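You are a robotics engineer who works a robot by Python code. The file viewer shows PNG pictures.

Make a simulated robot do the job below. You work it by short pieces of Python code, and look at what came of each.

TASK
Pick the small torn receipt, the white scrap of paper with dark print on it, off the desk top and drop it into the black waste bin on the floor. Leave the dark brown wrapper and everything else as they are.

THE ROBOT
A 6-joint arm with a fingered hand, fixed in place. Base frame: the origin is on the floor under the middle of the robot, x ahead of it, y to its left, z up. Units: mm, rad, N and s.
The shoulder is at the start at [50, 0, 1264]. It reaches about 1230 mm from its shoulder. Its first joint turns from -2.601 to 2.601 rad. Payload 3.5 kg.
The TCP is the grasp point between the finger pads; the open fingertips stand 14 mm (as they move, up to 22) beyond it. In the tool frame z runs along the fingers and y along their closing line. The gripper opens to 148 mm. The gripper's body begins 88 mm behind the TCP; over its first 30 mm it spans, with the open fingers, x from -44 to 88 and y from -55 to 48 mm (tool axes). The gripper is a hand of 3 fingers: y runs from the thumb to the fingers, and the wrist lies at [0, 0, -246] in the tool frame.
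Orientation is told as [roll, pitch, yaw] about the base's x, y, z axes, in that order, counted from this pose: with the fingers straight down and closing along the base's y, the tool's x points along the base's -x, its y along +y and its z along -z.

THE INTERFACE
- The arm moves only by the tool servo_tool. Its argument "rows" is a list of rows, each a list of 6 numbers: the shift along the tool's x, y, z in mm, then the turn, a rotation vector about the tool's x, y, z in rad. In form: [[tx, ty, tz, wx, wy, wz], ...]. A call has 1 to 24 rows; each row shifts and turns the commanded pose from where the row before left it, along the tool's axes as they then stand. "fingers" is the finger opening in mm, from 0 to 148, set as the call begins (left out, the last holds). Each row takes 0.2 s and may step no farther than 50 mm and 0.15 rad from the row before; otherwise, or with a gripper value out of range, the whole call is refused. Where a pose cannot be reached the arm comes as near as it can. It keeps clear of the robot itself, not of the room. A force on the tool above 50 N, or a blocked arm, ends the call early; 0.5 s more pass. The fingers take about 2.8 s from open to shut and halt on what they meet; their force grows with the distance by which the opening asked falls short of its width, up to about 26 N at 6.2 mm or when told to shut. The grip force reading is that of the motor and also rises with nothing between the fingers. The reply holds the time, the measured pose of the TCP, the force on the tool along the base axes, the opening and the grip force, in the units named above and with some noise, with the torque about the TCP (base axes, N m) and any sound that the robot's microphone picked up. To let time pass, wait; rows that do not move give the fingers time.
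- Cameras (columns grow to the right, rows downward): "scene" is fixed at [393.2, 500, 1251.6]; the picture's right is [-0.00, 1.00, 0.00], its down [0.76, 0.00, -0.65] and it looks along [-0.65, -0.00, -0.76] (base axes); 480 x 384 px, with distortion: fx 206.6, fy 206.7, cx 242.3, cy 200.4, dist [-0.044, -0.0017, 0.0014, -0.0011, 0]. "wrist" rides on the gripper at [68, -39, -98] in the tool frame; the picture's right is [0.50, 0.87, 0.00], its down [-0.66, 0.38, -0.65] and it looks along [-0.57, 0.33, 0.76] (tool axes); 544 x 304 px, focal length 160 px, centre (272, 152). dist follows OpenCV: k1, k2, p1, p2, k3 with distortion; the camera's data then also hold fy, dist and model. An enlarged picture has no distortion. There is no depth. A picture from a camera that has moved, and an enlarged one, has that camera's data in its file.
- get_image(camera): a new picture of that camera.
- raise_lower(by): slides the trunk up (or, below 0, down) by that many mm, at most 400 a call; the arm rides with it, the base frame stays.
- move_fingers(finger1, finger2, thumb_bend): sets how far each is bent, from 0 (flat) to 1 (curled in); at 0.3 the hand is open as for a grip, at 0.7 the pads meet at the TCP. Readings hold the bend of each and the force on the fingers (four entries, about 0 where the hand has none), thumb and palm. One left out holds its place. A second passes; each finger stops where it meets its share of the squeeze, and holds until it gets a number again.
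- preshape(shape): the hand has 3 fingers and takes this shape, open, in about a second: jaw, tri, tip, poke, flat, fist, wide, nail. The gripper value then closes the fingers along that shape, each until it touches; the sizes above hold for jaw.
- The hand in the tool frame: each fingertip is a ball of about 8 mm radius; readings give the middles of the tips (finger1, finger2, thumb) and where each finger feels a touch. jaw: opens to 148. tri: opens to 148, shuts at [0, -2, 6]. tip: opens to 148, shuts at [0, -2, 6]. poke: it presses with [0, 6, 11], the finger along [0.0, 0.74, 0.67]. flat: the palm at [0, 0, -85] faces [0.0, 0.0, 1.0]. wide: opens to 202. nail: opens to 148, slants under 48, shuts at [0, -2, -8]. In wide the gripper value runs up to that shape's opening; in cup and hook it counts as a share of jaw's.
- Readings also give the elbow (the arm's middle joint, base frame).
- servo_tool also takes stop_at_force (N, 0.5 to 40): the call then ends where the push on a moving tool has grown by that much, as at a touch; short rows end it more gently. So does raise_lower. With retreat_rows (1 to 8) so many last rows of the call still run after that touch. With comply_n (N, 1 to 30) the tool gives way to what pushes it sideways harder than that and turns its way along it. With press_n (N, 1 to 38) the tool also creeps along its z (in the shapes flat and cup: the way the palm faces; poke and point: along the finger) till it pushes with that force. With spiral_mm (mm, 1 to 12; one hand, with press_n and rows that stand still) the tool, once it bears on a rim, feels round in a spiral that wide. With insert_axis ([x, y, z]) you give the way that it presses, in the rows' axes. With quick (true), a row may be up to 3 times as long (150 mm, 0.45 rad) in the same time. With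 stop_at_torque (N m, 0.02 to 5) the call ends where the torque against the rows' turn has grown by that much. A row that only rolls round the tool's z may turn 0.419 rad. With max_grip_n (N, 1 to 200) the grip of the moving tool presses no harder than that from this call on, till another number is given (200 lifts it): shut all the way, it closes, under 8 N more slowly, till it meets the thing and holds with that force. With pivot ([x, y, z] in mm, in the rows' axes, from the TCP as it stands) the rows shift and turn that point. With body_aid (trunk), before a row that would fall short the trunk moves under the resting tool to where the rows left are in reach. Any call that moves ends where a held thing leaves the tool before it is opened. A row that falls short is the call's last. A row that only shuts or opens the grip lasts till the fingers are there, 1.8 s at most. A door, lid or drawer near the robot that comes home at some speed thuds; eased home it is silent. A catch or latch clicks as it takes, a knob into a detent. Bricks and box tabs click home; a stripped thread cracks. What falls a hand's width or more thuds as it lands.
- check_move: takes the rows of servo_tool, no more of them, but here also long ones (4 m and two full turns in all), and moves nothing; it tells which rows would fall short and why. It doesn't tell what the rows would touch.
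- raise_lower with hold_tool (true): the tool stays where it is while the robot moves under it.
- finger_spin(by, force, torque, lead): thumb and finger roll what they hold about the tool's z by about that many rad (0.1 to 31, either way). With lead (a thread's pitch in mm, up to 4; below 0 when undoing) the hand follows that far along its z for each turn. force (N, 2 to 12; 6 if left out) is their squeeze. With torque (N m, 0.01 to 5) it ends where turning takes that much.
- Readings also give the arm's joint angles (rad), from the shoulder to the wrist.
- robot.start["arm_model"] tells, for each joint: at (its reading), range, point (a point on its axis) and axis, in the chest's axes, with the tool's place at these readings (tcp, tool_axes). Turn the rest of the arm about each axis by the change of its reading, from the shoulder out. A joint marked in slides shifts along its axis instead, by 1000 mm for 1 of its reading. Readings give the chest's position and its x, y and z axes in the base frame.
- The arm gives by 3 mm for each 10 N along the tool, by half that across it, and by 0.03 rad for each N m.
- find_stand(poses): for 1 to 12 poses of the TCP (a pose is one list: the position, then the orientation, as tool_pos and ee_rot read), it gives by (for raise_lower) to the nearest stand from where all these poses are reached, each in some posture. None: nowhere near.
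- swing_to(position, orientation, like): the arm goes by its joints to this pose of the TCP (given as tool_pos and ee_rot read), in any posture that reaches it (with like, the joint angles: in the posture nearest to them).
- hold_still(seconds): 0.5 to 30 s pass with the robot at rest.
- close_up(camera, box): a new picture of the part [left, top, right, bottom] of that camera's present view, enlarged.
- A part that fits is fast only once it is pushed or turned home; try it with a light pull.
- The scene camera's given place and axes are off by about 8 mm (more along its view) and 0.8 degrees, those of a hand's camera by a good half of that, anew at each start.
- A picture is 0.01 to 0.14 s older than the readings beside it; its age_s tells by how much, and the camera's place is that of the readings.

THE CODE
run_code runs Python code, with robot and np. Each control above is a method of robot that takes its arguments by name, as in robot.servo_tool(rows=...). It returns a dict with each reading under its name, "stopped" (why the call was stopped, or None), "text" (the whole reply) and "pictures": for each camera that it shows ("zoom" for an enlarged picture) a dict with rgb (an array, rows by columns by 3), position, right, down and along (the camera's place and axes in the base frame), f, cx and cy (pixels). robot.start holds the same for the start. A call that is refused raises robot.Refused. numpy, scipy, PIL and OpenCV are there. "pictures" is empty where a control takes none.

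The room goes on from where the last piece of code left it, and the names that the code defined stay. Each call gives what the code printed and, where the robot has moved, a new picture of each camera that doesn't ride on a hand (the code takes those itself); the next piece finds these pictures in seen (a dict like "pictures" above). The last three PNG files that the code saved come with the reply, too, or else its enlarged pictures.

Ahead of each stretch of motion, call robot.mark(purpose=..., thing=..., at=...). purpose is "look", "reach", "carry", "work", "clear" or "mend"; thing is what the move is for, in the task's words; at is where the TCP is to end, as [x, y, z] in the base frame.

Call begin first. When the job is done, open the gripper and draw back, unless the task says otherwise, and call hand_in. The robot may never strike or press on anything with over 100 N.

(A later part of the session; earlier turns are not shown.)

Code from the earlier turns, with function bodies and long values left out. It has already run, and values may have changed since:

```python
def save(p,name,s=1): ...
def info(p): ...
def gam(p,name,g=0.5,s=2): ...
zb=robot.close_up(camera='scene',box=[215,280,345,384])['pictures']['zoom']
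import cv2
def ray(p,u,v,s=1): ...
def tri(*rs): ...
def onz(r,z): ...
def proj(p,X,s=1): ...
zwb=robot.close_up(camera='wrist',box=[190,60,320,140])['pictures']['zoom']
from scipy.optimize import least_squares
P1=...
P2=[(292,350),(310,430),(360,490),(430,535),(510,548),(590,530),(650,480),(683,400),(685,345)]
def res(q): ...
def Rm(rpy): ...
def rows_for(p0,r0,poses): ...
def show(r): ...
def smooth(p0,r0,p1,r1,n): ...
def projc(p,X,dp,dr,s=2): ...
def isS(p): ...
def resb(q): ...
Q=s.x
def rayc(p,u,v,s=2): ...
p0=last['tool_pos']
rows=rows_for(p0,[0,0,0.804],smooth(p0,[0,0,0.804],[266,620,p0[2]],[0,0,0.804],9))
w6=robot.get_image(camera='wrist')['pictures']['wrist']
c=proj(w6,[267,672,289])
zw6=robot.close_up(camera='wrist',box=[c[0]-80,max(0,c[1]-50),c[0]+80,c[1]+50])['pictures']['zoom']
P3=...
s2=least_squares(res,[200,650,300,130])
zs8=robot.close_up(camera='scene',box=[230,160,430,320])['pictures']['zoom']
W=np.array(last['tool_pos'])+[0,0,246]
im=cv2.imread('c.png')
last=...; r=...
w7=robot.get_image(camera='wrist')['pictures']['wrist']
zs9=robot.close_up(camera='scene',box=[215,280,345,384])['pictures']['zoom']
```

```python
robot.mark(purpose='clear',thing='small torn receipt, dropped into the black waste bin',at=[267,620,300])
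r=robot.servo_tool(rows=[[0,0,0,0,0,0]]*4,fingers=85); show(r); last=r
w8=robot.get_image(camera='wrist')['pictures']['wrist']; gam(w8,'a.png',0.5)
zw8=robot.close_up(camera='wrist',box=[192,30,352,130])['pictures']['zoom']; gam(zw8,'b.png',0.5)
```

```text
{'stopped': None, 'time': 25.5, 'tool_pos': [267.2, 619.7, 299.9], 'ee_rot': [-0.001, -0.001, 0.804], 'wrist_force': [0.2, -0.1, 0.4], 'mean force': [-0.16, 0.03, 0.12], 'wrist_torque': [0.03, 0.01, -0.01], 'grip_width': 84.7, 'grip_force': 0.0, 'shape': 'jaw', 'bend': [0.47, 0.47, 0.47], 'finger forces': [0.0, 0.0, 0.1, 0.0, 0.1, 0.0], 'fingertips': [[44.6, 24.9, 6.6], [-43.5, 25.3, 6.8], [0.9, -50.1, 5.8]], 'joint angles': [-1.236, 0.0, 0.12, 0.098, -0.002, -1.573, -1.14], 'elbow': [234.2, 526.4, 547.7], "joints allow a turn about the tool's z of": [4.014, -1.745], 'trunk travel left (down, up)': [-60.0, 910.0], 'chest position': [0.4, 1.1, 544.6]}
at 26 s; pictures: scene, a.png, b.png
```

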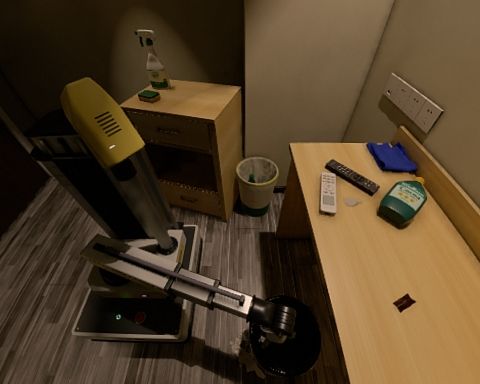

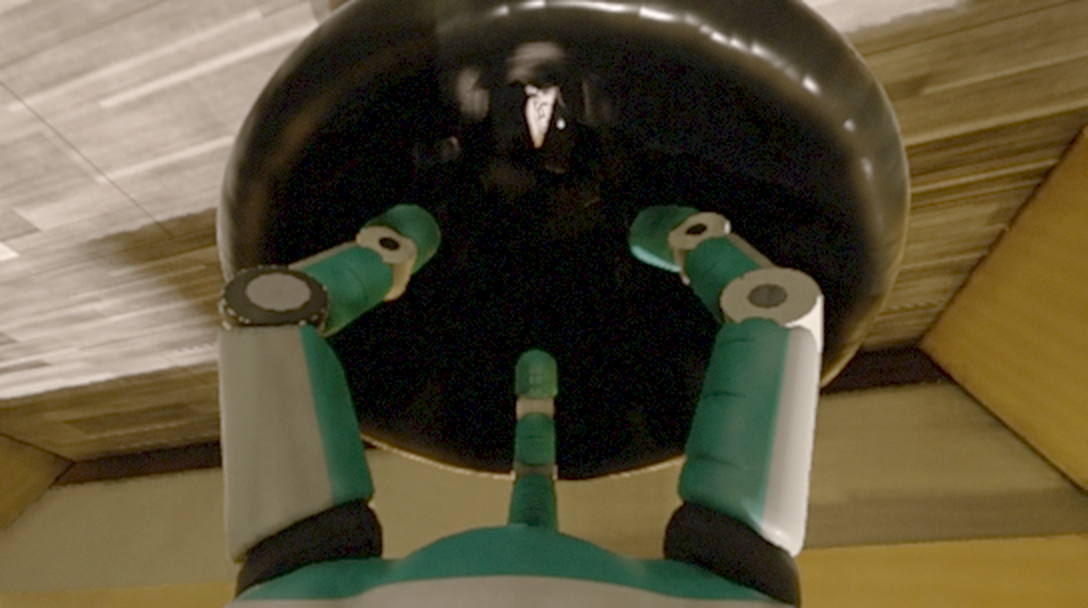

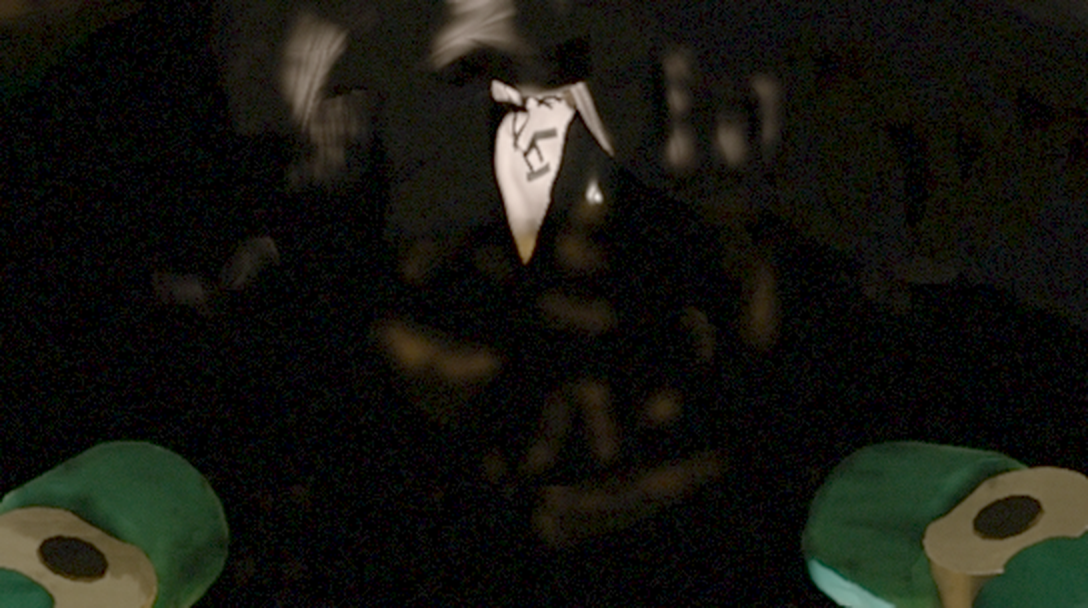

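```python
robot.mark(purpose='clear',thing='black waste bin',at=[267,620,480])
r=robot.raise_lower(by=180); show(r); last=r
w9=robot.get_image(camera='wrist')['pictures']['wrist']
zw9=robot.close_up(camera='wrist',box=[162,10,382,160])['pictures']['zoom']; gam(zw9,'a.png',0.5)
s9=robot.get_image(camera='scene')['pictures']['scene']; save(s9,'b.png',2)
z9=robot.close_up(camera='scene',box=[310,180,430,330])['pictures']['zoom']; save(z9,'c.png',2)
```

```text
{'stopped': None, 'time': 28.2, 'tool_pos': [265.8, 620.8, 480.4], 'ee_rot': [-0.001, 0.001, 0.804], 'wrist_force': [0.3, -0.2, 0.0], 'wrist_torque': [-0.01, 0.02, -0.01], 'grip_width': 84.7, 'grip_force': 0.0, 'shape': 'jaw', 'bend': [0.47, 0.47, 0.47], 'finger forces': [0.0, 0.1, 0.0, 0.0, 0.0, 0.0], 'fingertips': [[44.6, 24.9, 6.6], [-43.5, 25.3, 6.8], [0.9, -50.1, 5.8]], 'joint angles': [-1.236, 0.0, 0.12, 0.098, -0.002, -1.573, -1.14], 'elbow': [230.9, 527.2, 725.2], 'trunk travel left (down, up)': [-240.0, 730.0], 'chest position': [0.3, 0.2, 724.8]}
at 28 s; pictures: scene, a.png, b.png, c.png
```

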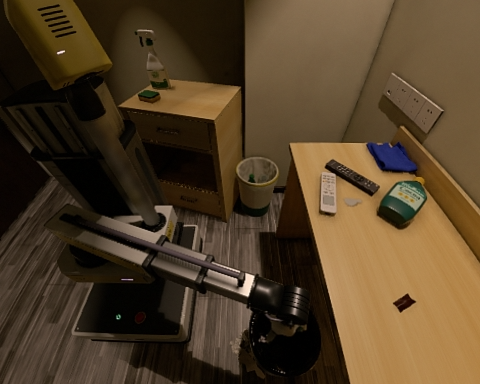

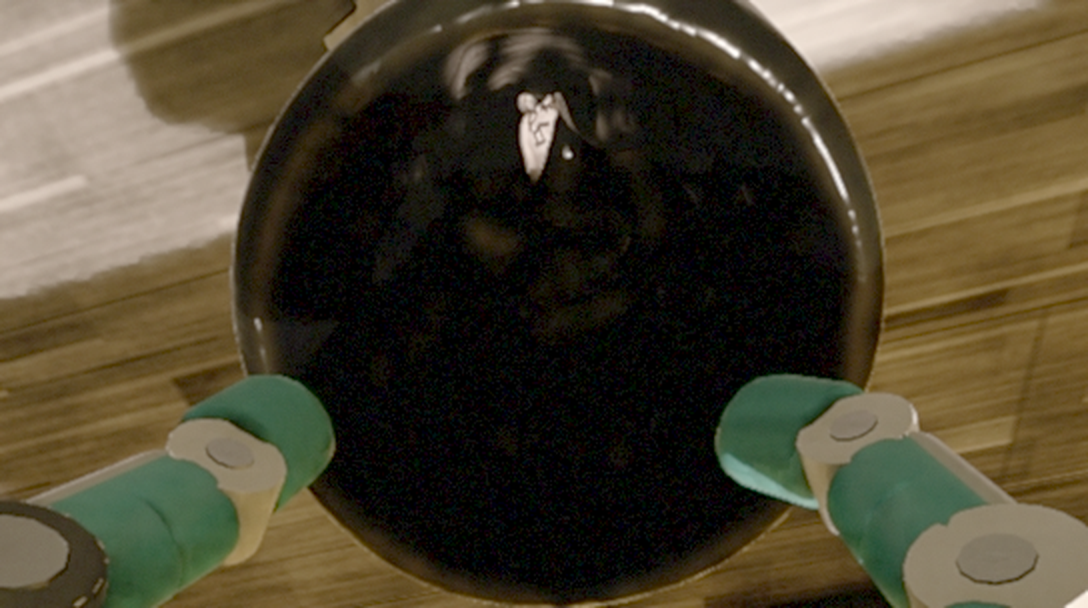

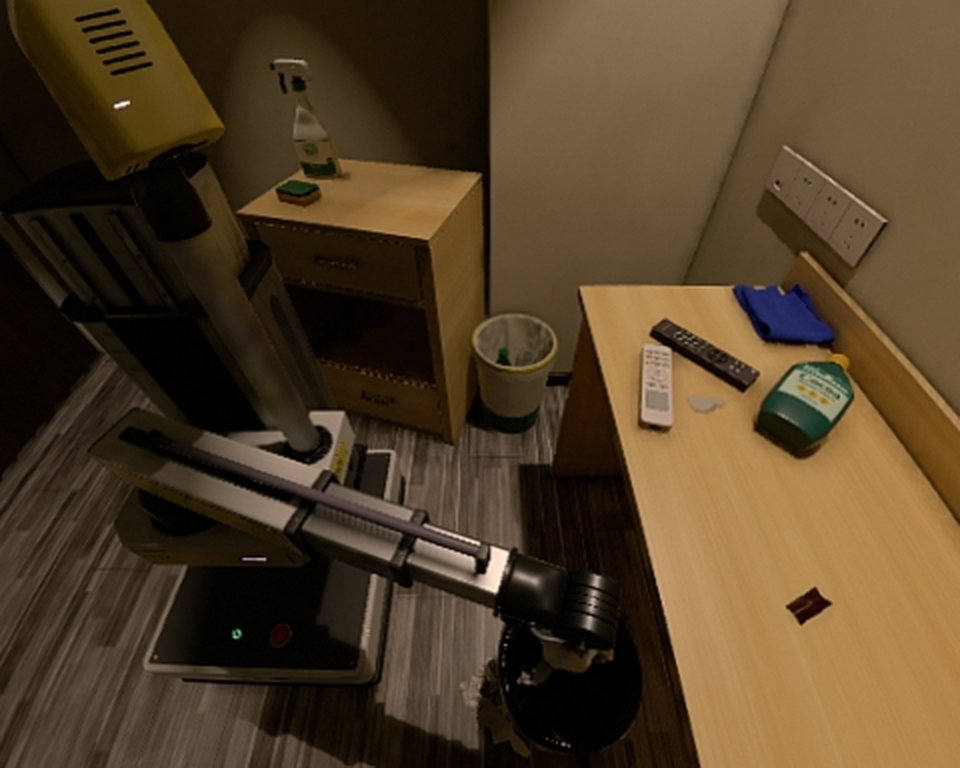

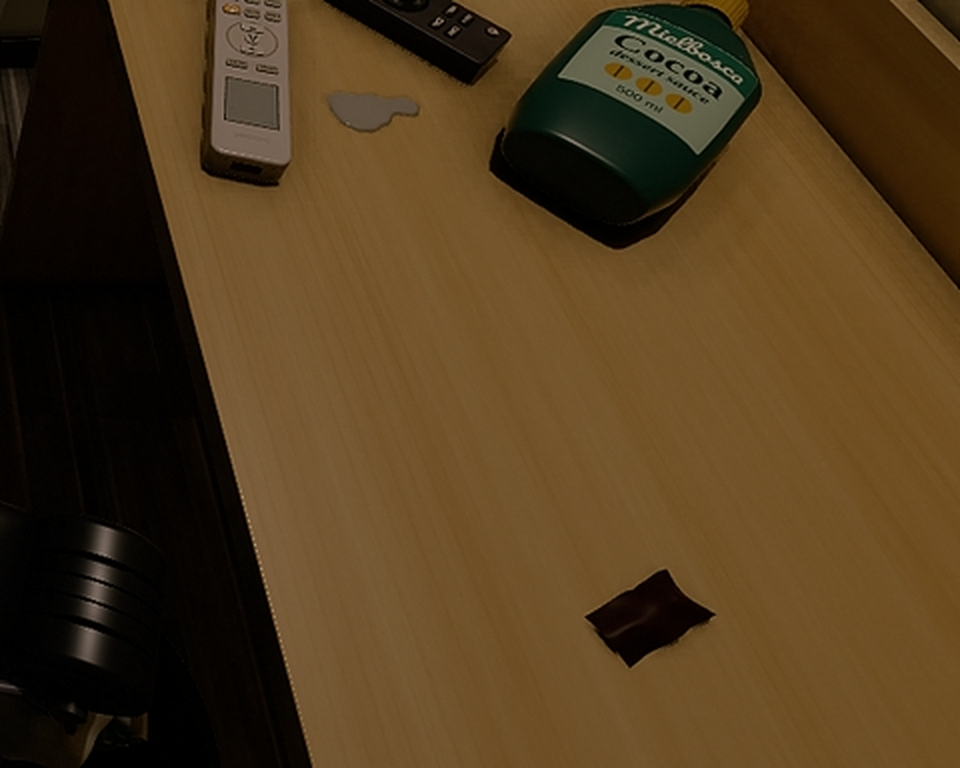

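Request:
hand_in()

```text
Handed in.
```

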